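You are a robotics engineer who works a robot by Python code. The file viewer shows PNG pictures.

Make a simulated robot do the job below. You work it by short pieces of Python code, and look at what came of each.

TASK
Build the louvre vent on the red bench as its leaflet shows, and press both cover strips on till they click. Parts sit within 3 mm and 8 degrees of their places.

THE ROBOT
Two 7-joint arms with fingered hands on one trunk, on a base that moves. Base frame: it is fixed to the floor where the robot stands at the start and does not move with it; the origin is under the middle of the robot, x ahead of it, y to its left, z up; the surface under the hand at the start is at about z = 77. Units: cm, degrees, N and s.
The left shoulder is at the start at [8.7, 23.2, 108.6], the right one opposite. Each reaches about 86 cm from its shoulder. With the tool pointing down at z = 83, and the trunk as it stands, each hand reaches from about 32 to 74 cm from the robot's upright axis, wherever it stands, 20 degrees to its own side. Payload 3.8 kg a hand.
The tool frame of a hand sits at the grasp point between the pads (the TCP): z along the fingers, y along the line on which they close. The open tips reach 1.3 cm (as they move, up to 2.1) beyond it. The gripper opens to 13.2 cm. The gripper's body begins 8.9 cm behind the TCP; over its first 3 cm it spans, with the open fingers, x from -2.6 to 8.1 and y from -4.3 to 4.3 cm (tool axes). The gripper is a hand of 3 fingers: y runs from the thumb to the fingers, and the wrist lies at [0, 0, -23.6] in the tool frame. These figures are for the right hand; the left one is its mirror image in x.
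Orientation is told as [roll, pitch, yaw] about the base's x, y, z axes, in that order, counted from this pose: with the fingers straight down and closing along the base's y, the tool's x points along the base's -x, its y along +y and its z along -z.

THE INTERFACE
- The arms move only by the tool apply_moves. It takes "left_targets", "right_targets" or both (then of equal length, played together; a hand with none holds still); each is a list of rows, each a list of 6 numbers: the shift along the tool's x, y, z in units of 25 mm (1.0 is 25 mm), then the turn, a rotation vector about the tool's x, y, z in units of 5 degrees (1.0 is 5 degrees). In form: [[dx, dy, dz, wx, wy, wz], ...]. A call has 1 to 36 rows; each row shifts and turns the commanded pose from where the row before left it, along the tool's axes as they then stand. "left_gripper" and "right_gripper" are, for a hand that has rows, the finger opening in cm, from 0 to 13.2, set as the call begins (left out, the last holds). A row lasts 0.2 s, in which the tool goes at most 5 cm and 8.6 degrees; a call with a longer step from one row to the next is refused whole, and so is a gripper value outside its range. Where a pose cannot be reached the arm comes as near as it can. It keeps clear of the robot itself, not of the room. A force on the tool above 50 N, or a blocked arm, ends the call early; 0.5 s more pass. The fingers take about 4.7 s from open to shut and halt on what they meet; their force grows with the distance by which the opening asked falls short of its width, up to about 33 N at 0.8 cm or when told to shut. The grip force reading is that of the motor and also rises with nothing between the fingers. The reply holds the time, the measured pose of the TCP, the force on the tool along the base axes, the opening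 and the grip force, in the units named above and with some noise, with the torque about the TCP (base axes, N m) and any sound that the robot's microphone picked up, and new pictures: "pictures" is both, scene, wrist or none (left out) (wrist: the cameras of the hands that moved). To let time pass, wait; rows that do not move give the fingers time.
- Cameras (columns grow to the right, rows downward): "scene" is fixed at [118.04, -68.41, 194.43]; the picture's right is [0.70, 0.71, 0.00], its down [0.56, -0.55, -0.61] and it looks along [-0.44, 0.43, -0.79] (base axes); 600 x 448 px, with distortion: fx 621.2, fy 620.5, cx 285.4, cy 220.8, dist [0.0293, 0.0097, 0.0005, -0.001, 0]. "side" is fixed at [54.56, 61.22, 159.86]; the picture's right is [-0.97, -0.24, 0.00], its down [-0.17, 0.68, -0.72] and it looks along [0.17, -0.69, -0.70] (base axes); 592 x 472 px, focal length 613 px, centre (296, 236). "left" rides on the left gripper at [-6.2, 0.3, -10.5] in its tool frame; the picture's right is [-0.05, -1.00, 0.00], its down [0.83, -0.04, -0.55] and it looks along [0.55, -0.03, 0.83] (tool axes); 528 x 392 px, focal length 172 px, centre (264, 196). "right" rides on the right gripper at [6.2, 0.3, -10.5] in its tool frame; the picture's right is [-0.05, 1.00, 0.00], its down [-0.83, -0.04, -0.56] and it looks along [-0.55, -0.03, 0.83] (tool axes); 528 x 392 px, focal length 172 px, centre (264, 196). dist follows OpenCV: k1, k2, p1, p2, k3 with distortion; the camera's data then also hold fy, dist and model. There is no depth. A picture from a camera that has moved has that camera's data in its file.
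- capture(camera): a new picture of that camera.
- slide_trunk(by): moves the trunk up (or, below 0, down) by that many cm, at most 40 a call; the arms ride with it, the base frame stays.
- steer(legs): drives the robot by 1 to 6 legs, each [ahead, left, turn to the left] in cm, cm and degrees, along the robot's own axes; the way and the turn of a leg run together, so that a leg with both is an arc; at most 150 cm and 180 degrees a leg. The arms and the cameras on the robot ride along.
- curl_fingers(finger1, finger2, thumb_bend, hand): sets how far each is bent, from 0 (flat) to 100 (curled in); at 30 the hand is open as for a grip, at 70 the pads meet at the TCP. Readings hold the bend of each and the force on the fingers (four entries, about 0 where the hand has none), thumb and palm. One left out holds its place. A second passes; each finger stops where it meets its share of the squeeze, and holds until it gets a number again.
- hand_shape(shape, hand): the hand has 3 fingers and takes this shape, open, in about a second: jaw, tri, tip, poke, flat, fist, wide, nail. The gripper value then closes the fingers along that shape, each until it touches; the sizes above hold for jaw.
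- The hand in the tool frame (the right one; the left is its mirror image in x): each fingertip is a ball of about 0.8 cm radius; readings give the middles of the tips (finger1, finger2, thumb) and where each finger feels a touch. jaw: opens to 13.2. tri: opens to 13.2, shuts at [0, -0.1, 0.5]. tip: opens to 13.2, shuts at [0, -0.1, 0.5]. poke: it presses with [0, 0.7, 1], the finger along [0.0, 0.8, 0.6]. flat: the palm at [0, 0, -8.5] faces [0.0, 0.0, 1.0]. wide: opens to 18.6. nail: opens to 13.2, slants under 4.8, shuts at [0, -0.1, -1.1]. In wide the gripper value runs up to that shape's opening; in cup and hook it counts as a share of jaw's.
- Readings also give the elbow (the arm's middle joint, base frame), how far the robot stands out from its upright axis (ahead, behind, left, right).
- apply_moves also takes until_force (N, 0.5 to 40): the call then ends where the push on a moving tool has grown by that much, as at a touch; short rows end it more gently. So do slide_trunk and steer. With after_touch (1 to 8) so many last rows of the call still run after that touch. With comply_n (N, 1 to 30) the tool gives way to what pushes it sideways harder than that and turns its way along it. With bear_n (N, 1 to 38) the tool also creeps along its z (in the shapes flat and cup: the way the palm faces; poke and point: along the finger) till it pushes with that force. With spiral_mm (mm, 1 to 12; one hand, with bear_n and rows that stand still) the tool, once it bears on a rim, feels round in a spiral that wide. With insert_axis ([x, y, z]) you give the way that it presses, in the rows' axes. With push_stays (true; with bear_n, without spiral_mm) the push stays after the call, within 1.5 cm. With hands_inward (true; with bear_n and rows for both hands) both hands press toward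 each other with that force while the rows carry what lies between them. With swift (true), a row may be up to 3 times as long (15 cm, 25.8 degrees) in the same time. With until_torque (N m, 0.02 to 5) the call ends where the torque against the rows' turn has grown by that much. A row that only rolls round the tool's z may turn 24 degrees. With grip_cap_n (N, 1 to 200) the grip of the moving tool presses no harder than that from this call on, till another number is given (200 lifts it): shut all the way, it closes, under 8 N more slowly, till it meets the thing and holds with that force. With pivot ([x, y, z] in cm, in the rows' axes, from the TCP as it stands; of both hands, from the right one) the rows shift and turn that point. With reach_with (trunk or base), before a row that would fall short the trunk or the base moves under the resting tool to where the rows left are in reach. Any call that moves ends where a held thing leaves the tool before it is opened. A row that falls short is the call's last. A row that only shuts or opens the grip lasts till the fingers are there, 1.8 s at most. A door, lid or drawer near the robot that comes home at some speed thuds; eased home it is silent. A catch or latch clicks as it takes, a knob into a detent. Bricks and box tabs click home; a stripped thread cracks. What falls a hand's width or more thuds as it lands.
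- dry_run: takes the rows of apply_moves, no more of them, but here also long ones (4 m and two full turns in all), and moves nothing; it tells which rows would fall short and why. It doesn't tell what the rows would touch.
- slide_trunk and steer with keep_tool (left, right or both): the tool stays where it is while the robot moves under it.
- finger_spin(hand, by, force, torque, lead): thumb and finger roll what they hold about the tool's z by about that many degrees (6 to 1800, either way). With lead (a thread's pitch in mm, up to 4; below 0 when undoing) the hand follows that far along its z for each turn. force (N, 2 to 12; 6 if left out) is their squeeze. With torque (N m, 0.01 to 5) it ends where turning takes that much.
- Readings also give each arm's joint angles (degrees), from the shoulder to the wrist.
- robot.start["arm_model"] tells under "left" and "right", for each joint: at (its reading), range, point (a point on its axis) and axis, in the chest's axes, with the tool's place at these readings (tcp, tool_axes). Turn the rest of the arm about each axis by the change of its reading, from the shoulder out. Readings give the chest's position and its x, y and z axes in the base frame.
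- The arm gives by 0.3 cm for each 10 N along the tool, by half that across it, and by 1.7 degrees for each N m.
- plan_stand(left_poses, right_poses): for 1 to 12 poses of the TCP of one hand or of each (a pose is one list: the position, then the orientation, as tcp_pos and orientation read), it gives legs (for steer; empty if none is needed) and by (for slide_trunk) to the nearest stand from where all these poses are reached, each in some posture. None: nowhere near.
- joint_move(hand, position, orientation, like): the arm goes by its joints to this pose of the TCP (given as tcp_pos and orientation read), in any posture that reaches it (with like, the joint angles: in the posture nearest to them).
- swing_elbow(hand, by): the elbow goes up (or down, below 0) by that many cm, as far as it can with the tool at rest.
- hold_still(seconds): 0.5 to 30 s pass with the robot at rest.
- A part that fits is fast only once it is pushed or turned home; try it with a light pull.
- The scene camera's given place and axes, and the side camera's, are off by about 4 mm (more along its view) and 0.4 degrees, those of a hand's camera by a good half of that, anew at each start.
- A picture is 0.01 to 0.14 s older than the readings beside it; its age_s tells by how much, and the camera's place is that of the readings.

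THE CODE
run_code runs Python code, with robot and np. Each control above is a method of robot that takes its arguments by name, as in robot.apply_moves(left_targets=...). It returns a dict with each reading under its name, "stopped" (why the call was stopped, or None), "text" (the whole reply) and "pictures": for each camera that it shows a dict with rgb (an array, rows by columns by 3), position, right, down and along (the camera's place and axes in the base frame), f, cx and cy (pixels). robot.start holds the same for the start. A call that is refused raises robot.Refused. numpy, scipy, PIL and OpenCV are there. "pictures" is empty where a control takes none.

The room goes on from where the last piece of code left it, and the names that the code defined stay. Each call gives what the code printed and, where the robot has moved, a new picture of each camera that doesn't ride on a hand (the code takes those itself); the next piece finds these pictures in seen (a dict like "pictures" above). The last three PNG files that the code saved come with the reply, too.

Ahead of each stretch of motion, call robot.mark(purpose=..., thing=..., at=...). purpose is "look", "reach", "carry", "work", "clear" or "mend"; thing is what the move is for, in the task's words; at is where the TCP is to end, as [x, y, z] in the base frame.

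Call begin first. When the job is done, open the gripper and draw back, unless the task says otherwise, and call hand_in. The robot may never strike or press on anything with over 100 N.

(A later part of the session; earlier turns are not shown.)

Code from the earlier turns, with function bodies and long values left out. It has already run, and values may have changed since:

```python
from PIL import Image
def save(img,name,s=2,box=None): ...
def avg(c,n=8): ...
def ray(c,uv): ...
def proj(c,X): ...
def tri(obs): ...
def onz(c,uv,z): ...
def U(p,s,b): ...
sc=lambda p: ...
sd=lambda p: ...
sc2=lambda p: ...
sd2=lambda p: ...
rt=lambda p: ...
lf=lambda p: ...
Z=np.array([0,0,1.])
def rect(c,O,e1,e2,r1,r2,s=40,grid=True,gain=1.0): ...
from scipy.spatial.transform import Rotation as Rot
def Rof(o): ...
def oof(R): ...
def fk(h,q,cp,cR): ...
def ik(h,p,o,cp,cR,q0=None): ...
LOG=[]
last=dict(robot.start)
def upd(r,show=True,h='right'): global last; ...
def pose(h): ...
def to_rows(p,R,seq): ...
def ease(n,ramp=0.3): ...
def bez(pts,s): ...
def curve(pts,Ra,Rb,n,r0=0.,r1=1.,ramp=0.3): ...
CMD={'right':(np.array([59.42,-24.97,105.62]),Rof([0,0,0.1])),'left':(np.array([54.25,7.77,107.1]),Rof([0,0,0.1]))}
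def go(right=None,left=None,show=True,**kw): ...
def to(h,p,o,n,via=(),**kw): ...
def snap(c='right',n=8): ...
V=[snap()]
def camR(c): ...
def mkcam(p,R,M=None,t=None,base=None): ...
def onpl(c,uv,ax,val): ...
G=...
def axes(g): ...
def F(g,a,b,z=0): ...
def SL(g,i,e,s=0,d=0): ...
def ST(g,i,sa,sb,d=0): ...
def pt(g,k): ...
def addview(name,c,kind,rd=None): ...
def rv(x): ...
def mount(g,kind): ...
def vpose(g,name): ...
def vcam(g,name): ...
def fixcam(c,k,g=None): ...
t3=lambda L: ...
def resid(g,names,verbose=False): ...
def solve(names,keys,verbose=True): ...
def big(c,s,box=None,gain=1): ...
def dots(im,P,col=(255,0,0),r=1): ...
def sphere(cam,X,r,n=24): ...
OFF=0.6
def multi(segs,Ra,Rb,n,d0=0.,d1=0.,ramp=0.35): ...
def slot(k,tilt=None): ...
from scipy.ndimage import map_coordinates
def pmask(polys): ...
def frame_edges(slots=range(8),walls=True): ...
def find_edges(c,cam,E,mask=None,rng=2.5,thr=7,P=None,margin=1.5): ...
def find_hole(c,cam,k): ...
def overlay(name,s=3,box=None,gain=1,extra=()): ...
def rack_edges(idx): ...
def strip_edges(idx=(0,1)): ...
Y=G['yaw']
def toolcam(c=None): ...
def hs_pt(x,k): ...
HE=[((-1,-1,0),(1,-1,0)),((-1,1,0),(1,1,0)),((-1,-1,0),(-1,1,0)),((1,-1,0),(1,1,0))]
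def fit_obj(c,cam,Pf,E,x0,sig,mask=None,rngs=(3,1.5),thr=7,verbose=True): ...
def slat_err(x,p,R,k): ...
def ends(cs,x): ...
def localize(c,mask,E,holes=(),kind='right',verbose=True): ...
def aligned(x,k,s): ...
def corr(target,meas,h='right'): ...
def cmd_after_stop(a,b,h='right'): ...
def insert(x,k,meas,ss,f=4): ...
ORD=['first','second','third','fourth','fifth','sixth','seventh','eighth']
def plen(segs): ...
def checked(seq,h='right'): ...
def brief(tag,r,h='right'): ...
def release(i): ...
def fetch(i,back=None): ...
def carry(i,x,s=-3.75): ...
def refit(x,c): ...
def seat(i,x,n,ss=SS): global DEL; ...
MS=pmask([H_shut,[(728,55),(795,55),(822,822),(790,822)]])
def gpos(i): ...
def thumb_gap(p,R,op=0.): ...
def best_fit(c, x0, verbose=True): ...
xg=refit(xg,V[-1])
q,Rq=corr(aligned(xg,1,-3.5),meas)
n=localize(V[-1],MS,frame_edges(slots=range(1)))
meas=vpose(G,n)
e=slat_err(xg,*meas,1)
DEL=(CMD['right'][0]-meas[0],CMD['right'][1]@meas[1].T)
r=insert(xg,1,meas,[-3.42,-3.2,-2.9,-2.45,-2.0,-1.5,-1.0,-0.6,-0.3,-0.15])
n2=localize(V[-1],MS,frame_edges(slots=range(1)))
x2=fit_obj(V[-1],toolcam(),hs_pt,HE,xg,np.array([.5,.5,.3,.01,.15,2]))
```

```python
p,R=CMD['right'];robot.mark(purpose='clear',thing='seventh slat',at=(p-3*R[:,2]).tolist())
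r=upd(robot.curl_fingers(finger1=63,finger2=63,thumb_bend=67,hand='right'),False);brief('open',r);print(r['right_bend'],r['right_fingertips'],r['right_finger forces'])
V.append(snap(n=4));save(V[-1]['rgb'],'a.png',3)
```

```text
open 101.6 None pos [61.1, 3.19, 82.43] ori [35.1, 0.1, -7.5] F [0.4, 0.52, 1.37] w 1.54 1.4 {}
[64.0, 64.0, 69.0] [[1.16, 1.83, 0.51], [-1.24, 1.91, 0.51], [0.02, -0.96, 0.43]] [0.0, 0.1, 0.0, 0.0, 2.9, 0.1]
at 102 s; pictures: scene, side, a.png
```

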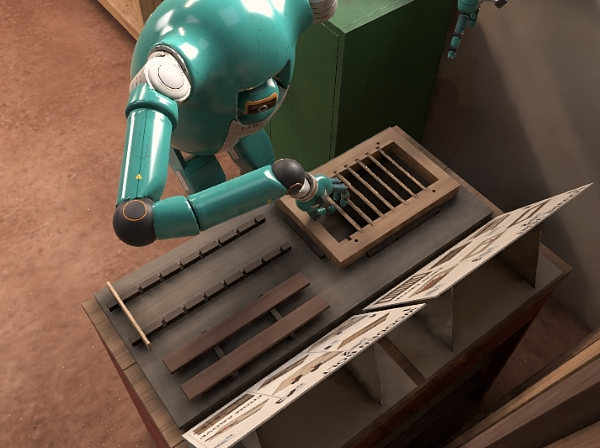

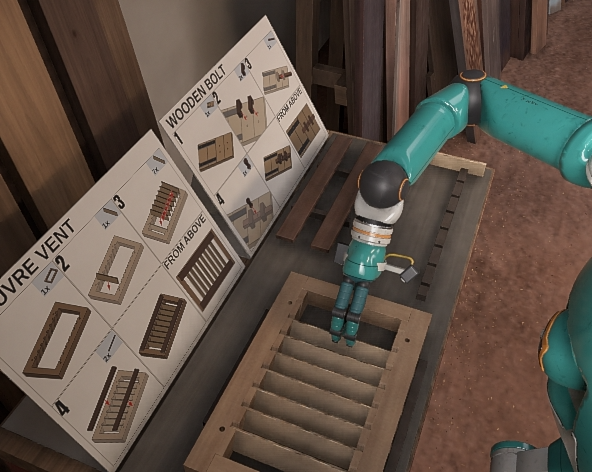

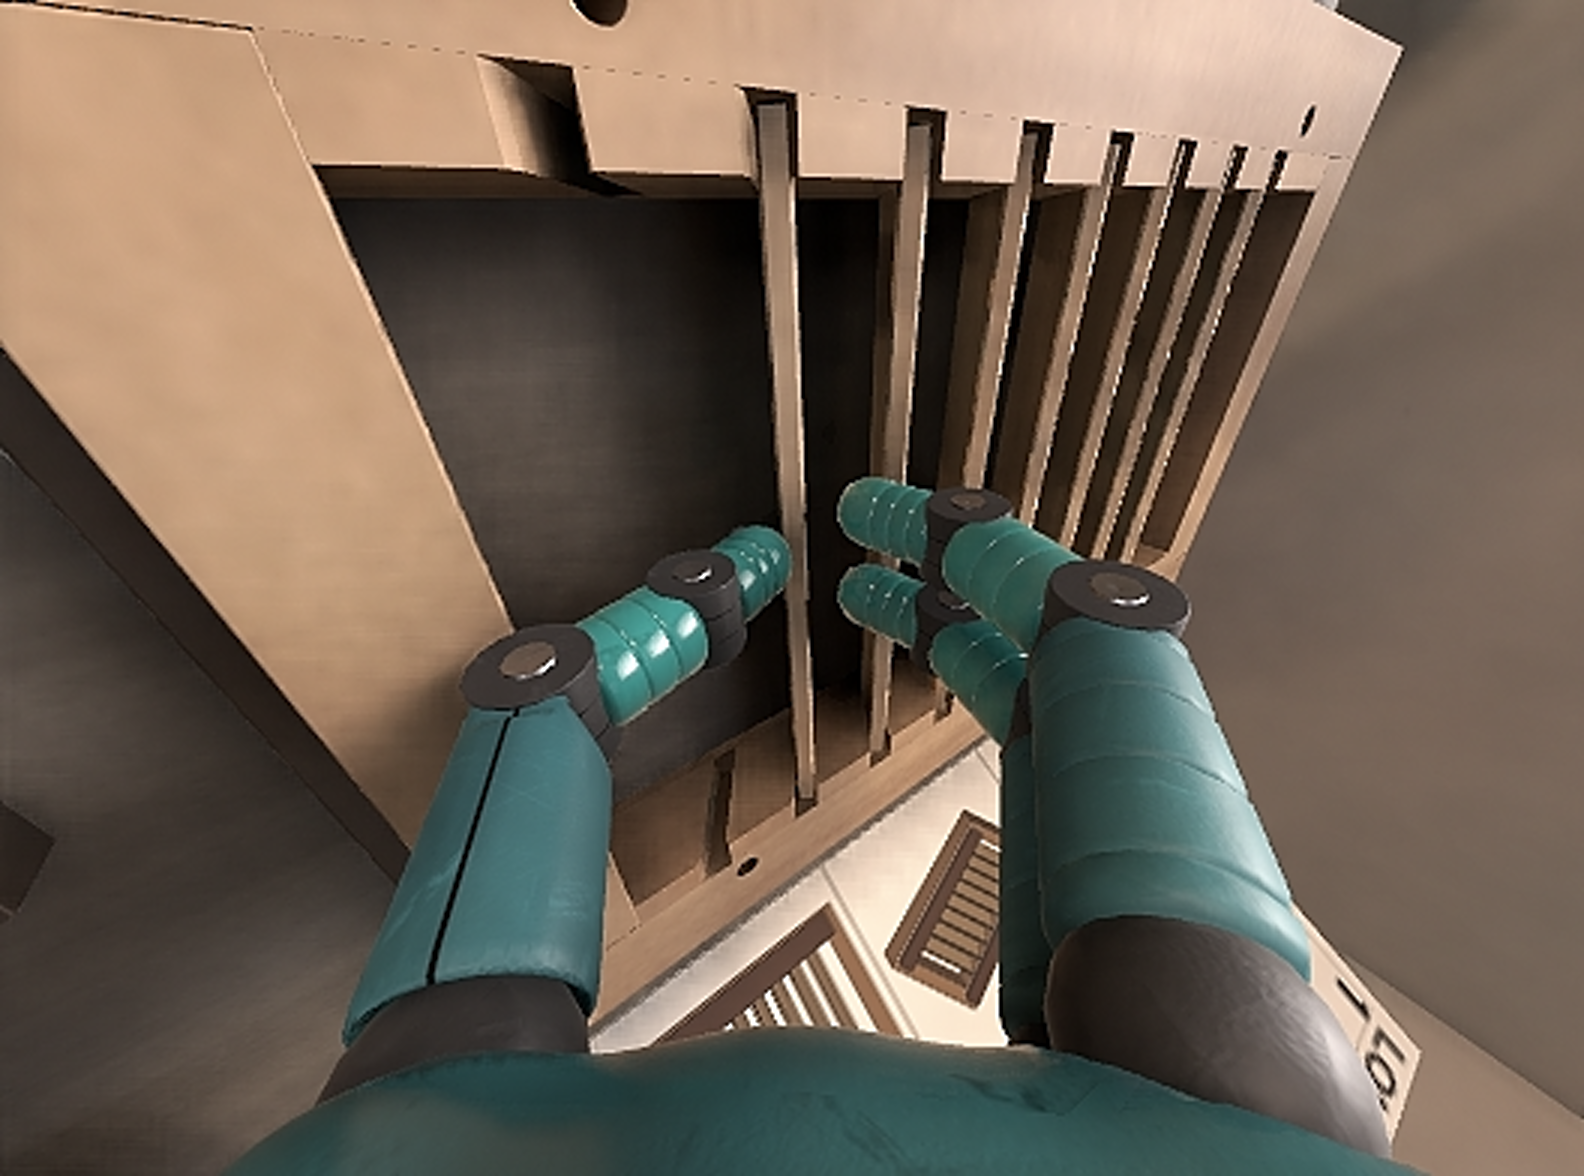

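```python
def fetch(i,back=None,op=2.0):
    p,R=CMD['right'];d=slot(0)[1][:,2] if back is None else back;g=gpos(i)
    segs=[[p,p-2.2*d],[p-2.2*d,p-8*d,g+8*Z,g+2.5*Z],[g+2.5*Z,g]]
    seq=checked(multi(segs,R,Rof([0,0,Y-0.1]),18,d0=2.5,d1=3,ramp=0.38))
    robot.mark(purpose='reach',thing=ORD[i]+' slat',at=g.tolist())
    r=go(right=seq,right_gripper=op,show=False);brief('reach',r);assert not r['stopped']
    c=snap(n=6);V.append(c);x=best_fit(c,[-0.7,-0.06,-0.1,0,0,-0.1]);print('   before closing',x)
    assert abs(x[1])<0.3 and -0.4<x[2]<0.02
    r=go(right=[CMD['right']],right_gripper=0,show=False);brief('shut',r);print('   ',r.get('right_touch'))
    assert r['right_grip_force']>10 and r['right_grip_width']>0.1
    c=snap(n=6);V.append(c)
    Rm=Rot.from_matrix([Rof(LOG[-1]['right_orientation']),Rof(LOG[-2]['right_orientation'])]).mean().as_matrix()
    x[3:]=np.degrees(Rot.from_matrix(Rm.T@Rof([0,0,Y])).as_rotvec())
    x=best_fit(c,x);print('   gripped',x)
    return x
print('cmd-meas',CMD['right'][0]-pose('right')[0],DEL[0])
xg=fetch(7,back=Rof([20,0,Y])[:,2],op=1.6)
n=carry(7,xg)
xg=refit(xg,V[-1]);meas=vpose(G,n);print(slat_err(xg,*meas,0))
Image.fromarray(overlay(n,2)).save('b.png');Image.fromarray(ends(V[-2:],xg)).save('c.png');save(V[-3]['rgb'],'a.png',3)
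print([(s,thumb_gap(*aligned(xg,0,s))) for s in (-1.4,-1.6,-1.8,-2,-2.2)])
```

```text
cmd-meas [ 0.19  0.13 -0.03] [ 0.04 -0.14  0.12]
reach 105.6 None pos [49.73, -46.82, 82.34] ori [0.2, -0.1, -8.1] F [-0.6, 0.0, -0.4] w 1.67 0.1 {}
   fit [(96, 0.18, 0.52), (97, -0.15, 0.25), (5, 0.01, 0.23), (2, -0.04, 0.02)]
   before closing [-0.72 -0.06 -0.01  0.    0.04 -0.07]
shut 106.9 None pos [49.72, -46.8, 82.37] ori [0.1, -0.1, -8.1] F [0.13, -0.13, 0.11] w 0.11 20.3 {}
    [[1.02, 0.23, 0.5], [-1.18, 0.36, 0.45], [0.0, -0.37, 0.41]]
   fit [(90, -0.02, 0.75), (95, 0.09, 0.46), (5, 0.03, 0.31), (2, 0.06, 0.35)]
   gripped [-0.72  0.09 -0.06  0.15  0.08 -0.19]
carry 110.9 None pos [60.42, -2.23, 85.34] ori [35.2, 0.2, -7.8] F [0.0, -0.7, 0.0] w 0.11 19.9 {}
r20 edges 18 rms 0.18
{'near top': [0.04, 0.005, -3.883], 'near bot': [0.054, 0.004, -0.799], 'far top': [0.04, 0.071, -3.801], 'far bot': [0.054, 0.07, -0.717]}
   refit [-0.72  0.08 -0.06  0.15  0.08 -0.05] free [-0.73  0.09 -0.09  0.15  0.04 -0.05]
{'near top': [0.04, 0.01, -3.883], 'near bot': [0.054, 0.009, -0.799], 'far top': [0.04, 0.035, -3.801], 'far bot': [0.054, 0.034, -0.717]}
[(-1.4, -0.15), (-1.6, -0.04), (-1.8, 0.07), (-2, 0.18), (-2.2, 0.29)]
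at 111 s; pictures: scene, side, b.png, c.png, a.png
```

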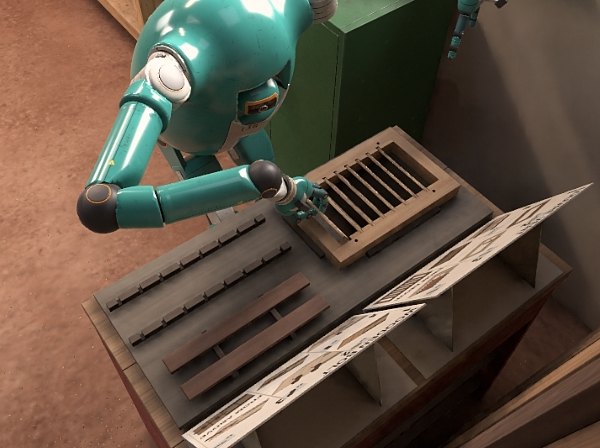

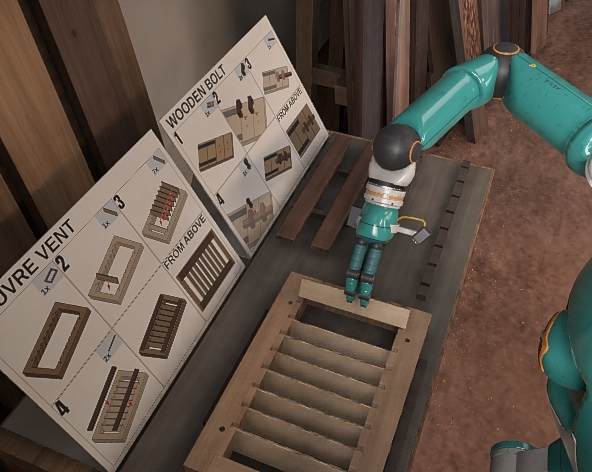

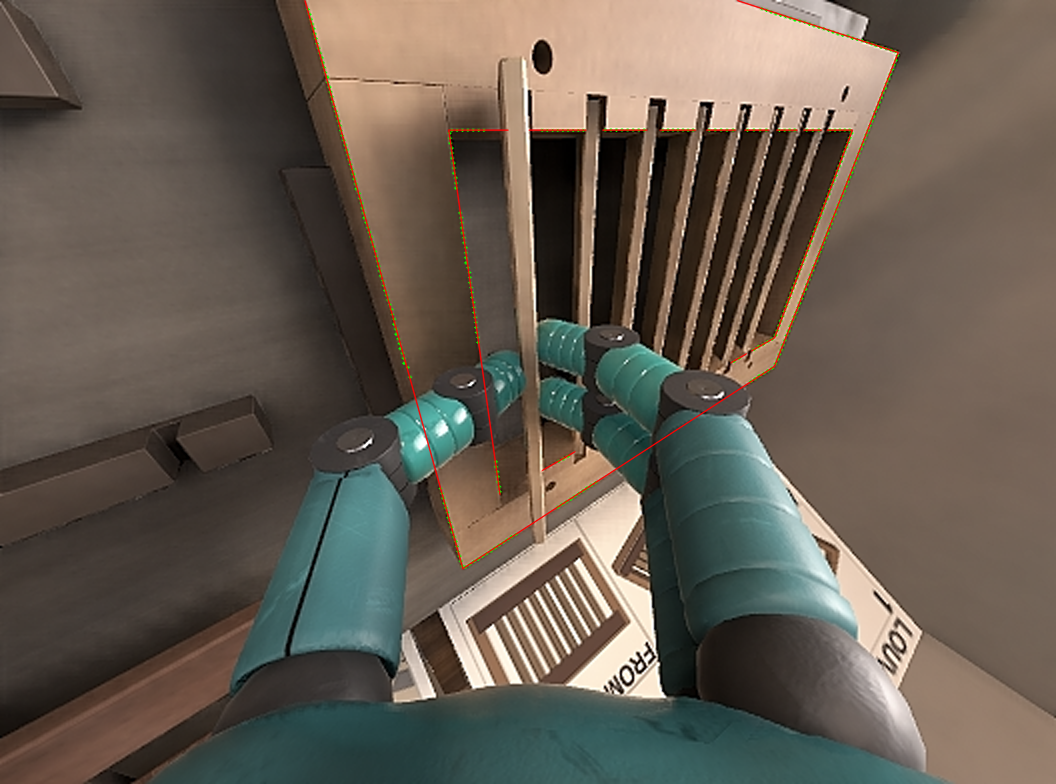

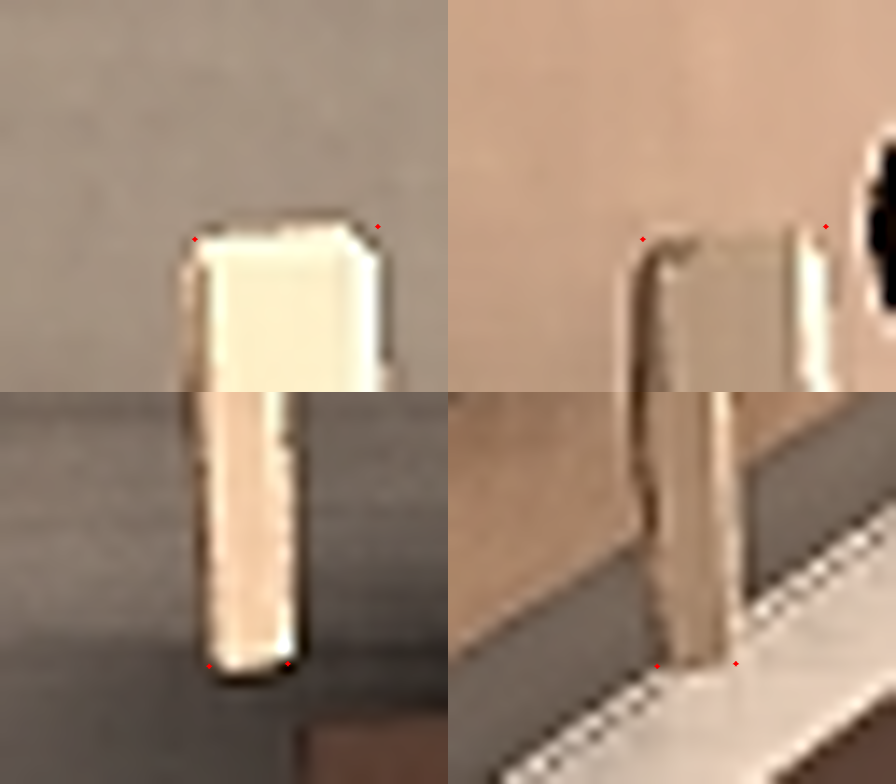

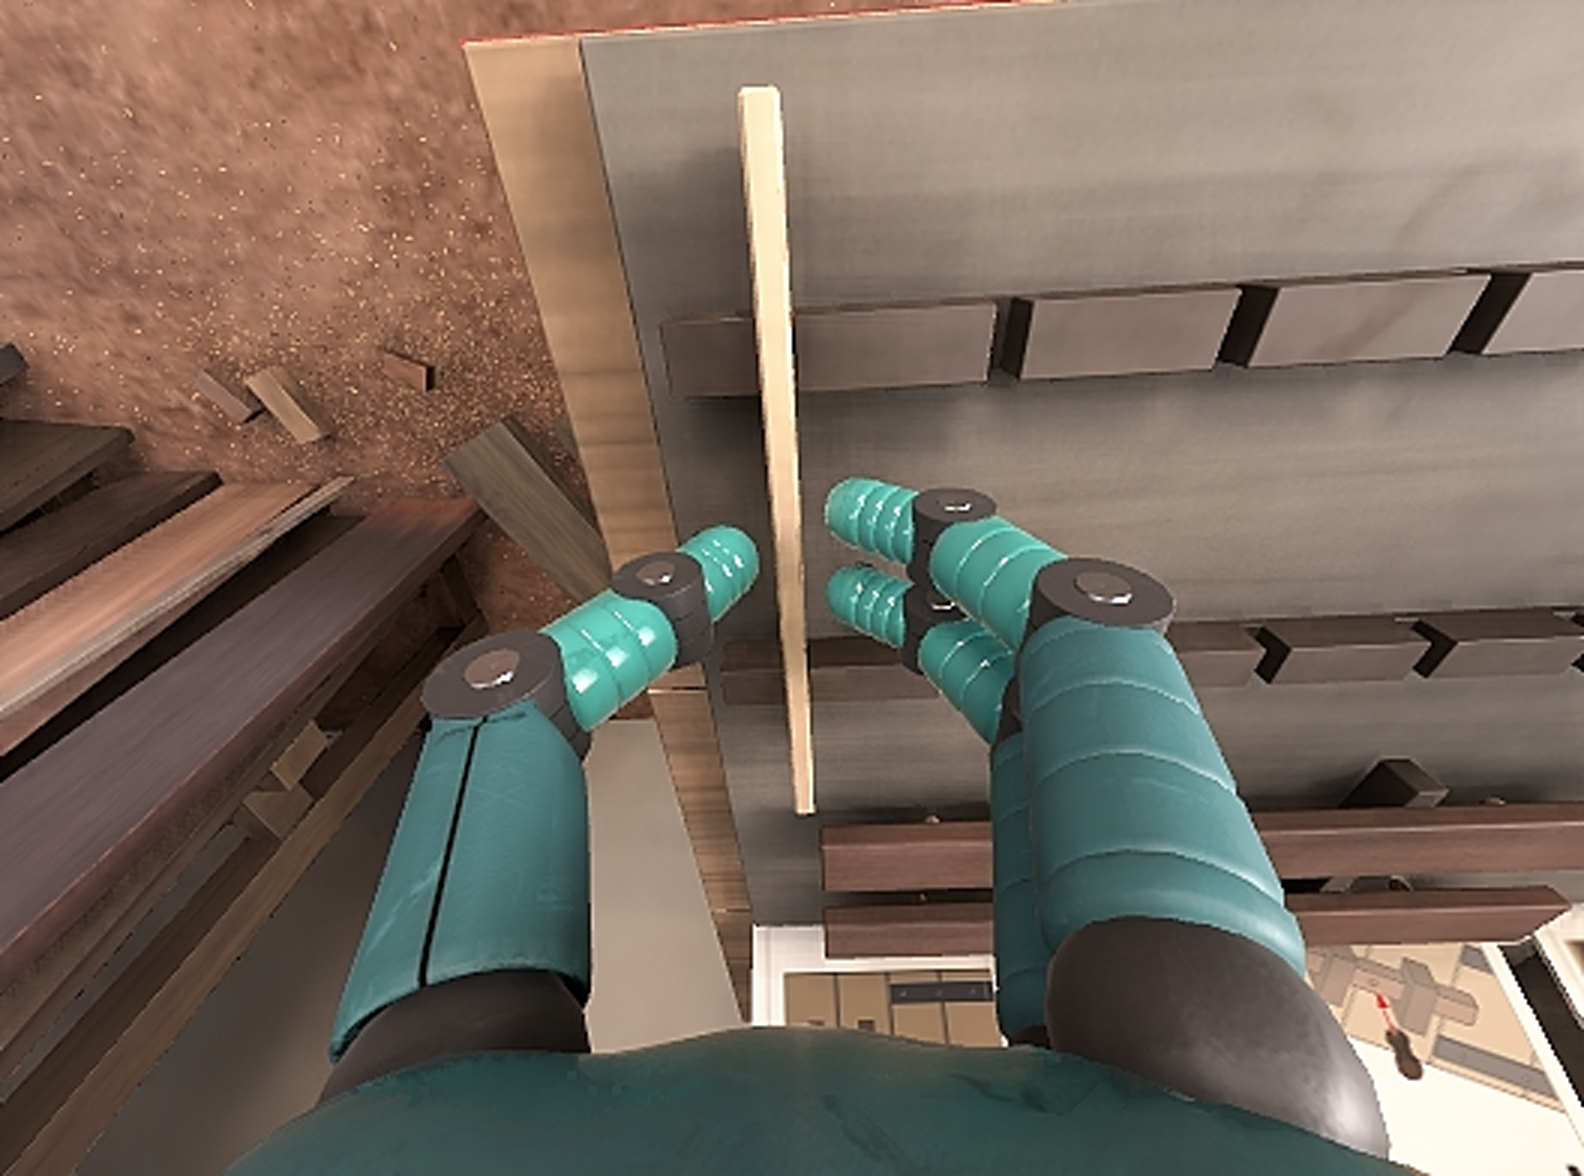

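```python
robot.mark(purpose='carry',thing='eighth slat',at=aligned(xg,0,-1.8)[0].tolist())
r=insert(xg,0,meas,[-3.6,-3.3,-2.95,-2.6,-2.25,-2.0,-1.8],f=3.5)
V.append(snap(n=4));n2=localize(V[-1],MS,frame_edges(slots=range(0)))
x2=fit_obj(V[-1],toolcam(),hs_pt,HE,xg,np.array([.5,.5,.3,.01,.15,2]));print(x2,slat_err(x2,*vpose(G,n2),0),thumb_gap(*vpose(G,n2)),last['right_bend'],last['right_finger forces'],last['right_touch'],last['right_fingertips'])
save(V[-1]['rgb'],'a.png',3);SD=avg('side',6);save(SD['rgb'],'b.png',8,(270,240,440,370))
```

```text
insert: 112.6 None [60.57, -0.95, 83.57] [0.5, 1.5, 2.3] [0.07, 0.0, 0.02] 0.12
r21 edges 19 rms 0.16
   fit [(93, 0.02, 0.63), (92, 0.02, 0.32), (5, 0.05, 0.32)]
[-0.73  0.08 -0.05  0.15  0.09 -0.21] {'near top': [0.022, 0.024, -1.719], 'near bot': [0.016, 0.045, 1.365], 'far top': [0.022, 0.044, -1.75], 'far bot': [0.016, 0.066, 1.334]} 0.05 [70.0, 70.0, 70.0] [10.4, 10.2, 0.0, 0.1, 18.8, 0.1] [[1.09, 0.25, 0.46], [-1.18, 0.25, 0.44], [-0.02, -0.24, 0.41]] [[1.24, 0.91, 0.47], [-1.22, 0.92, 0.49], [0.01, -0.81, 0.45]]
at 113 s; pictures: scene, side, a.png, b.png
```

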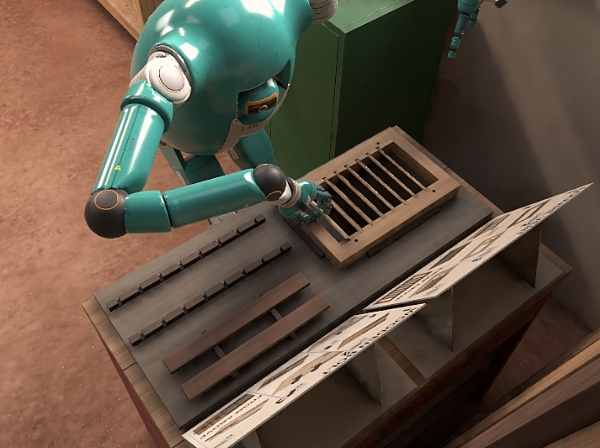

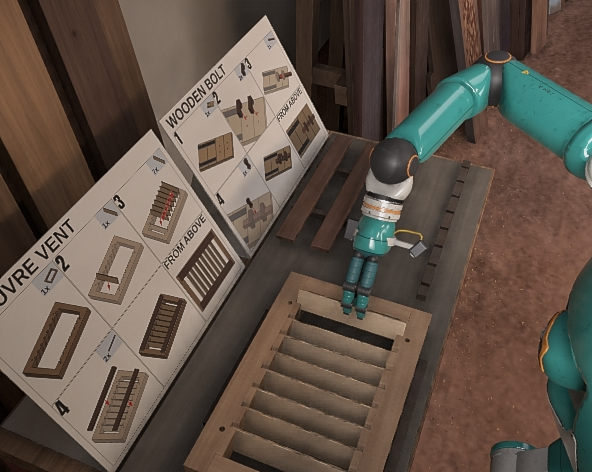

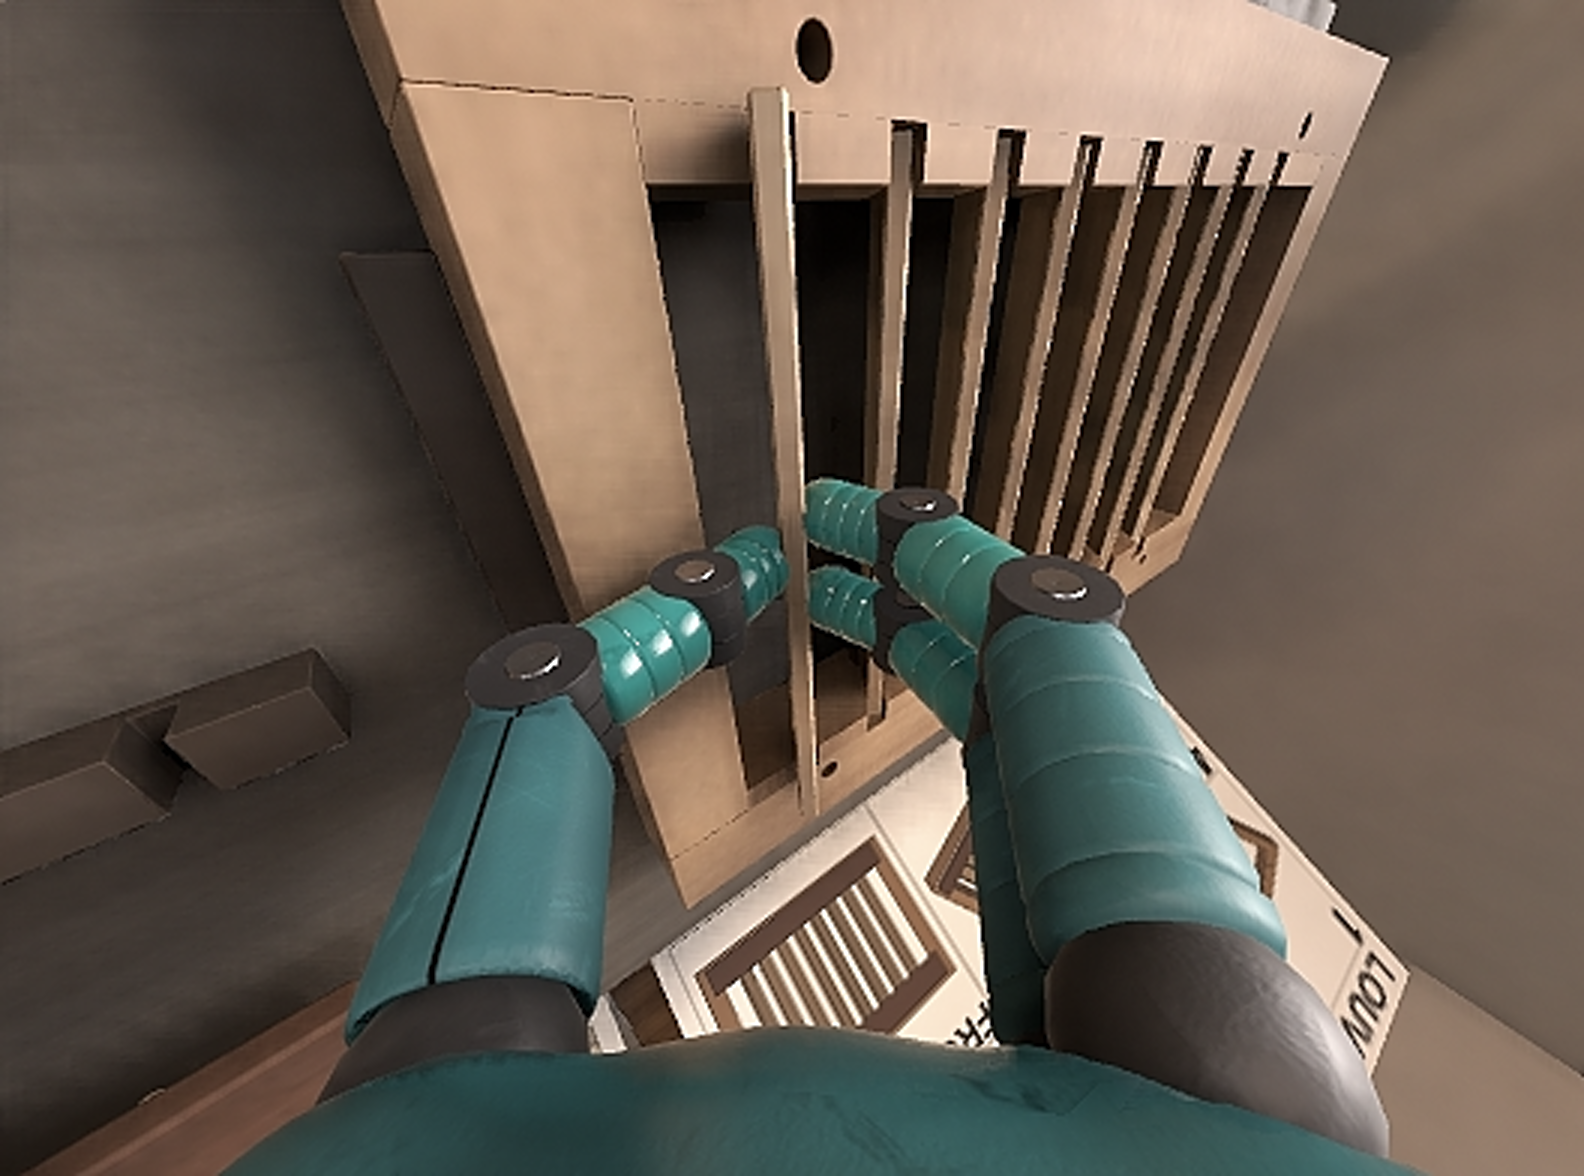

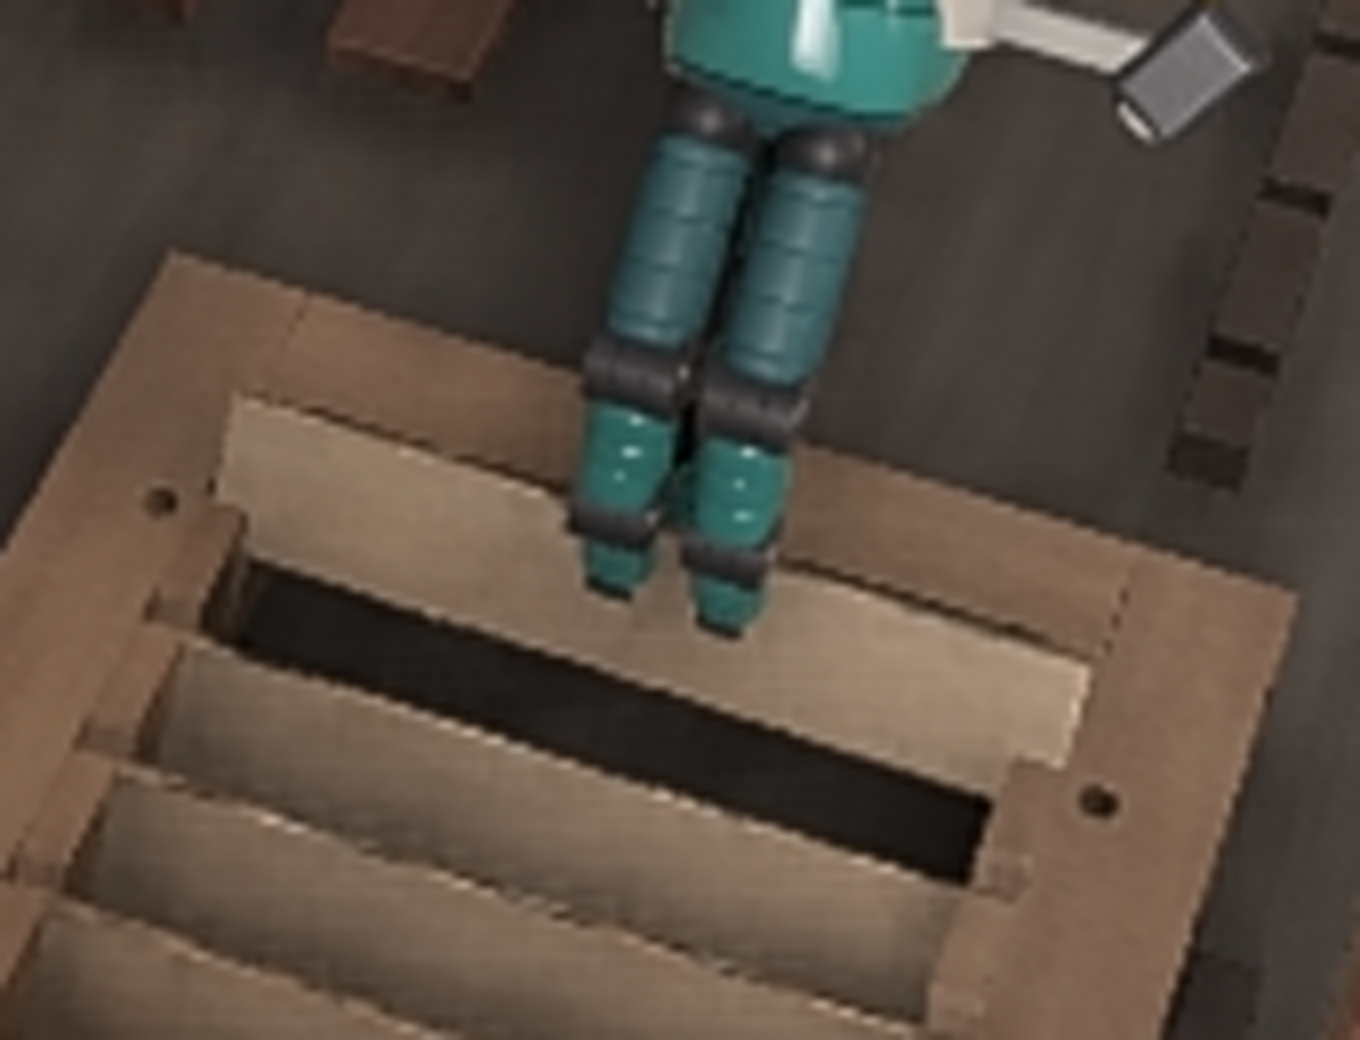

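```python
p,R=CMD['right'];robot.mark(purpose='clear',thing='eighth slat',at=(p-3*R[:,2]).tolist())
r=upd(robot.curl_fingers(finger1=63,finger2=63,thumb_bend=69,hand='right'),False);brief('open',r);print(r['right_bend'],r['right_fingertips'],r['right_finger forces'],r.get('right_touch'))
V.append(snap(n=4));save(V[-1]['rgb'],'a.png',3);SD=avg('side',6);save(SD['rgb'],'b.png',8,(270,240,440,370))
print([k for k in r if k not in robot.start])
```

```text
open 113.9 None pos [60.61, -1.03, 83.78] ori [35.5, 0.0, -8.2] F [0.03, 1.34, 3.19] w 1.51 2.1 {}
[63.0, 64.0, 70.0] [[1.19, 1.96, 0.62], [-1.24, 1.92, 0.41], [-0.01, -0.91, 0.64]] [0.1, 0.1, 0.0, 0.0, 4.2, 0.0] [None, None, [-0.02, -1.93, 0.41]]
['left_mean force', 'right_mean force', 'right_touch']
at 114 s; pictures: scene, side, a.png, b.png
```

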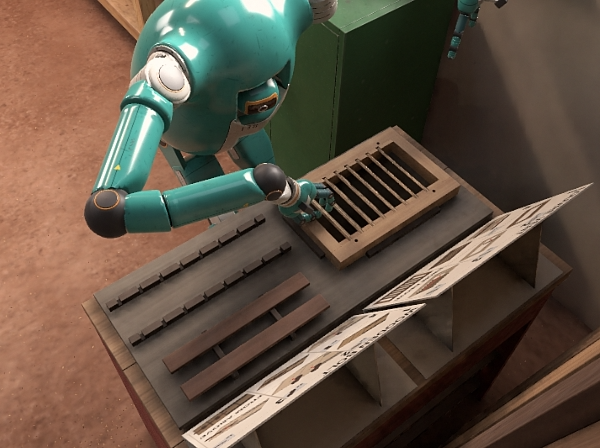

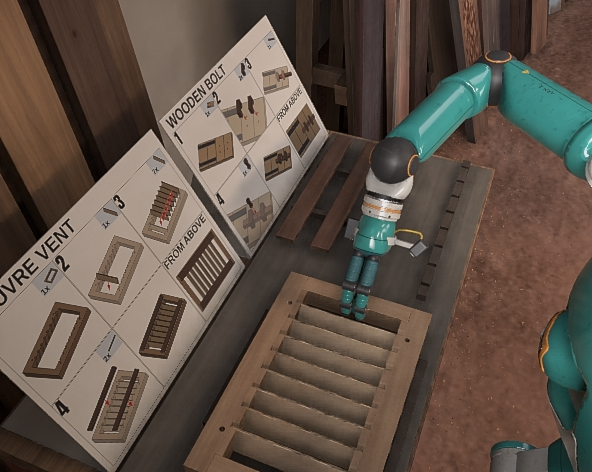

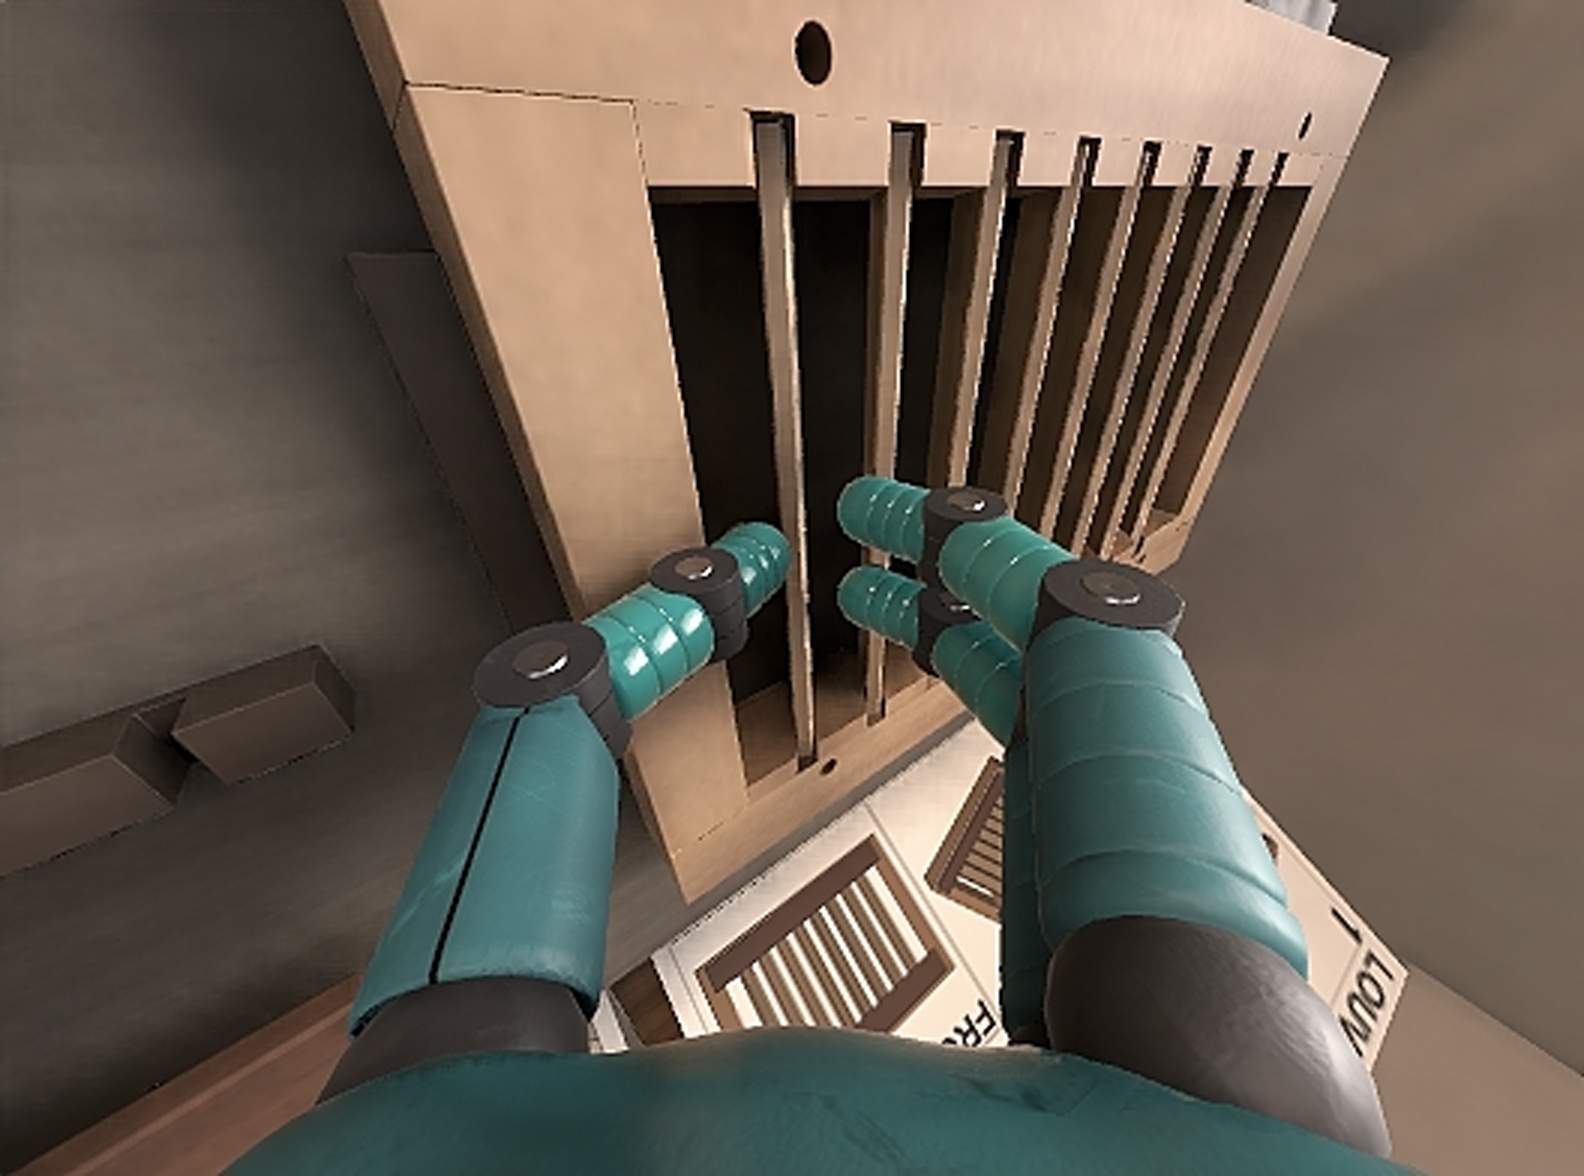

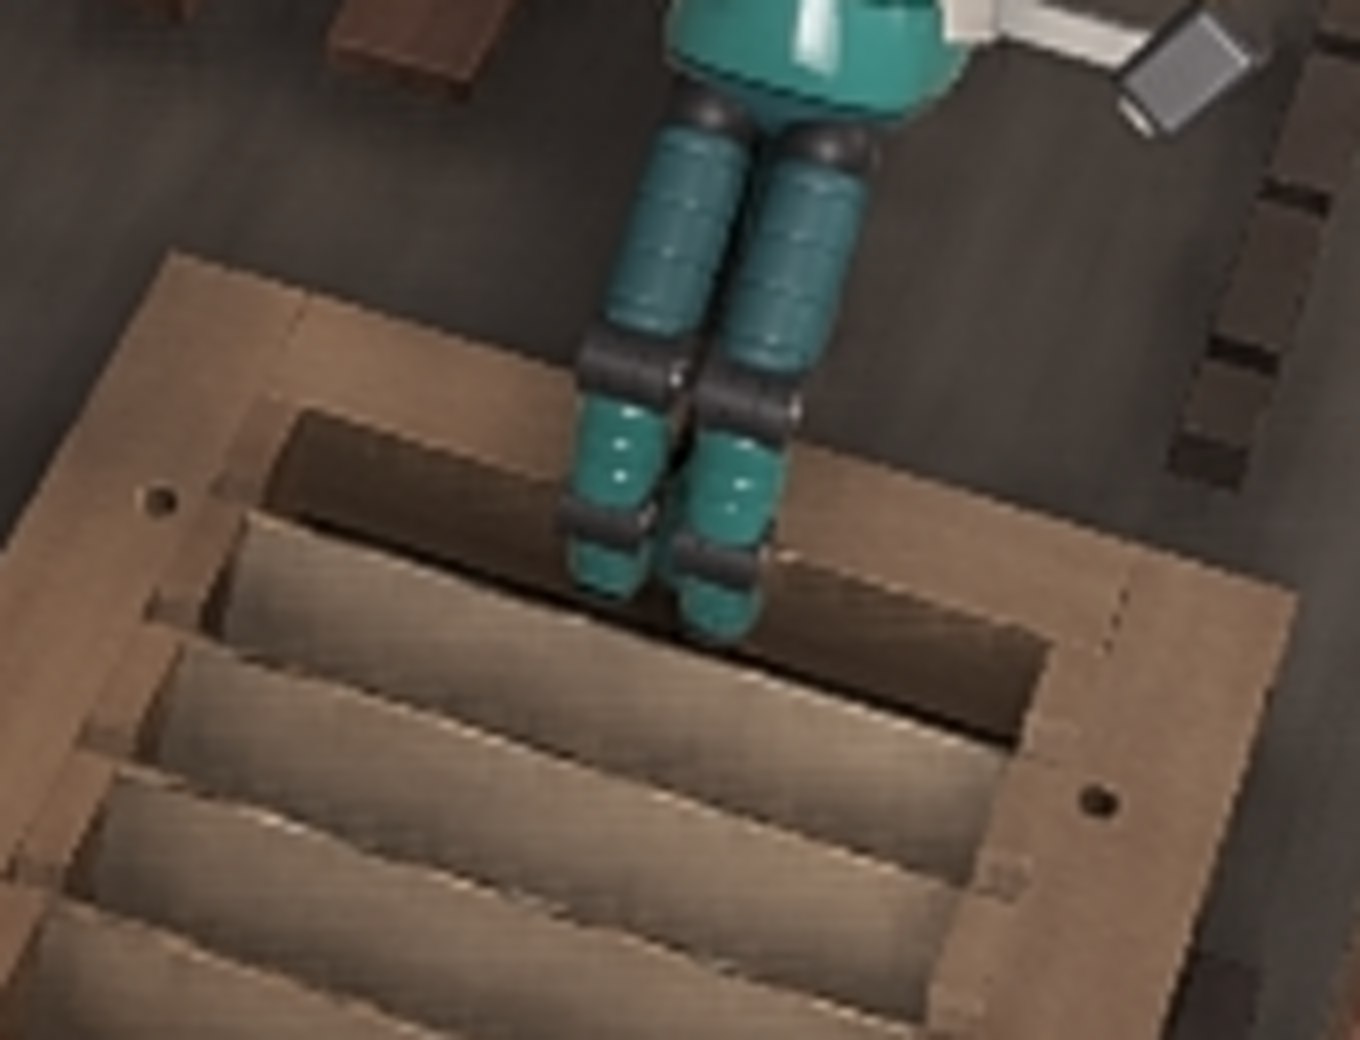

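```python
rackV=[(j,c) for j,c in enumerate(V) if abs(c['read']['right_orientation'][0])<2]
print([(j,c['read']['right_tcp_pos']) for j,c in rackV])
ims=[]
for j in (1,rackV[4][0],rackV[-3][0],rackV[-1][0]):
    im,T=big(V[j],3,(0,250,528,330),2.2);ims.append(im)
Image.fromarray(np.vstack(ims)).save('a.png')
c=V[rackV[-1][0]]
Image.fromarray(np.vstack([big(c,12,(265,260,385,320),2.2)[0],big(c,12,(408,255,528,315),2.2)[0]])).save('b.png')
c=V[2]
Image.fromarray(np.vstack([big(c,12,(0,270,120,330),2.2)[0],big(c,12,(160,265,280,325),2.2)[0]])).save('c.png')
```

```text
[(0, [54.97, -12.2, 86.94]), (1, [54.69, -12.19, 82.1]), (2, [54.7, -12.18, 82.11]), (6, [53.85, -17.13, 82.06]), (9, [53.03, -22.15, 82.05]), (12, [52.34, -26.96, 82.13]), (15, [51.76, -32.01, 82.11]), (18, [51.0, -36.85, 82.04]), (21, [50.27, -41.87, 82.19]), (26, [49.73, -46.82, 82.34]), (27, [49.72, -46.8, 82.37])]
at 114 s; pictures: a.png, b.png, c.png
```

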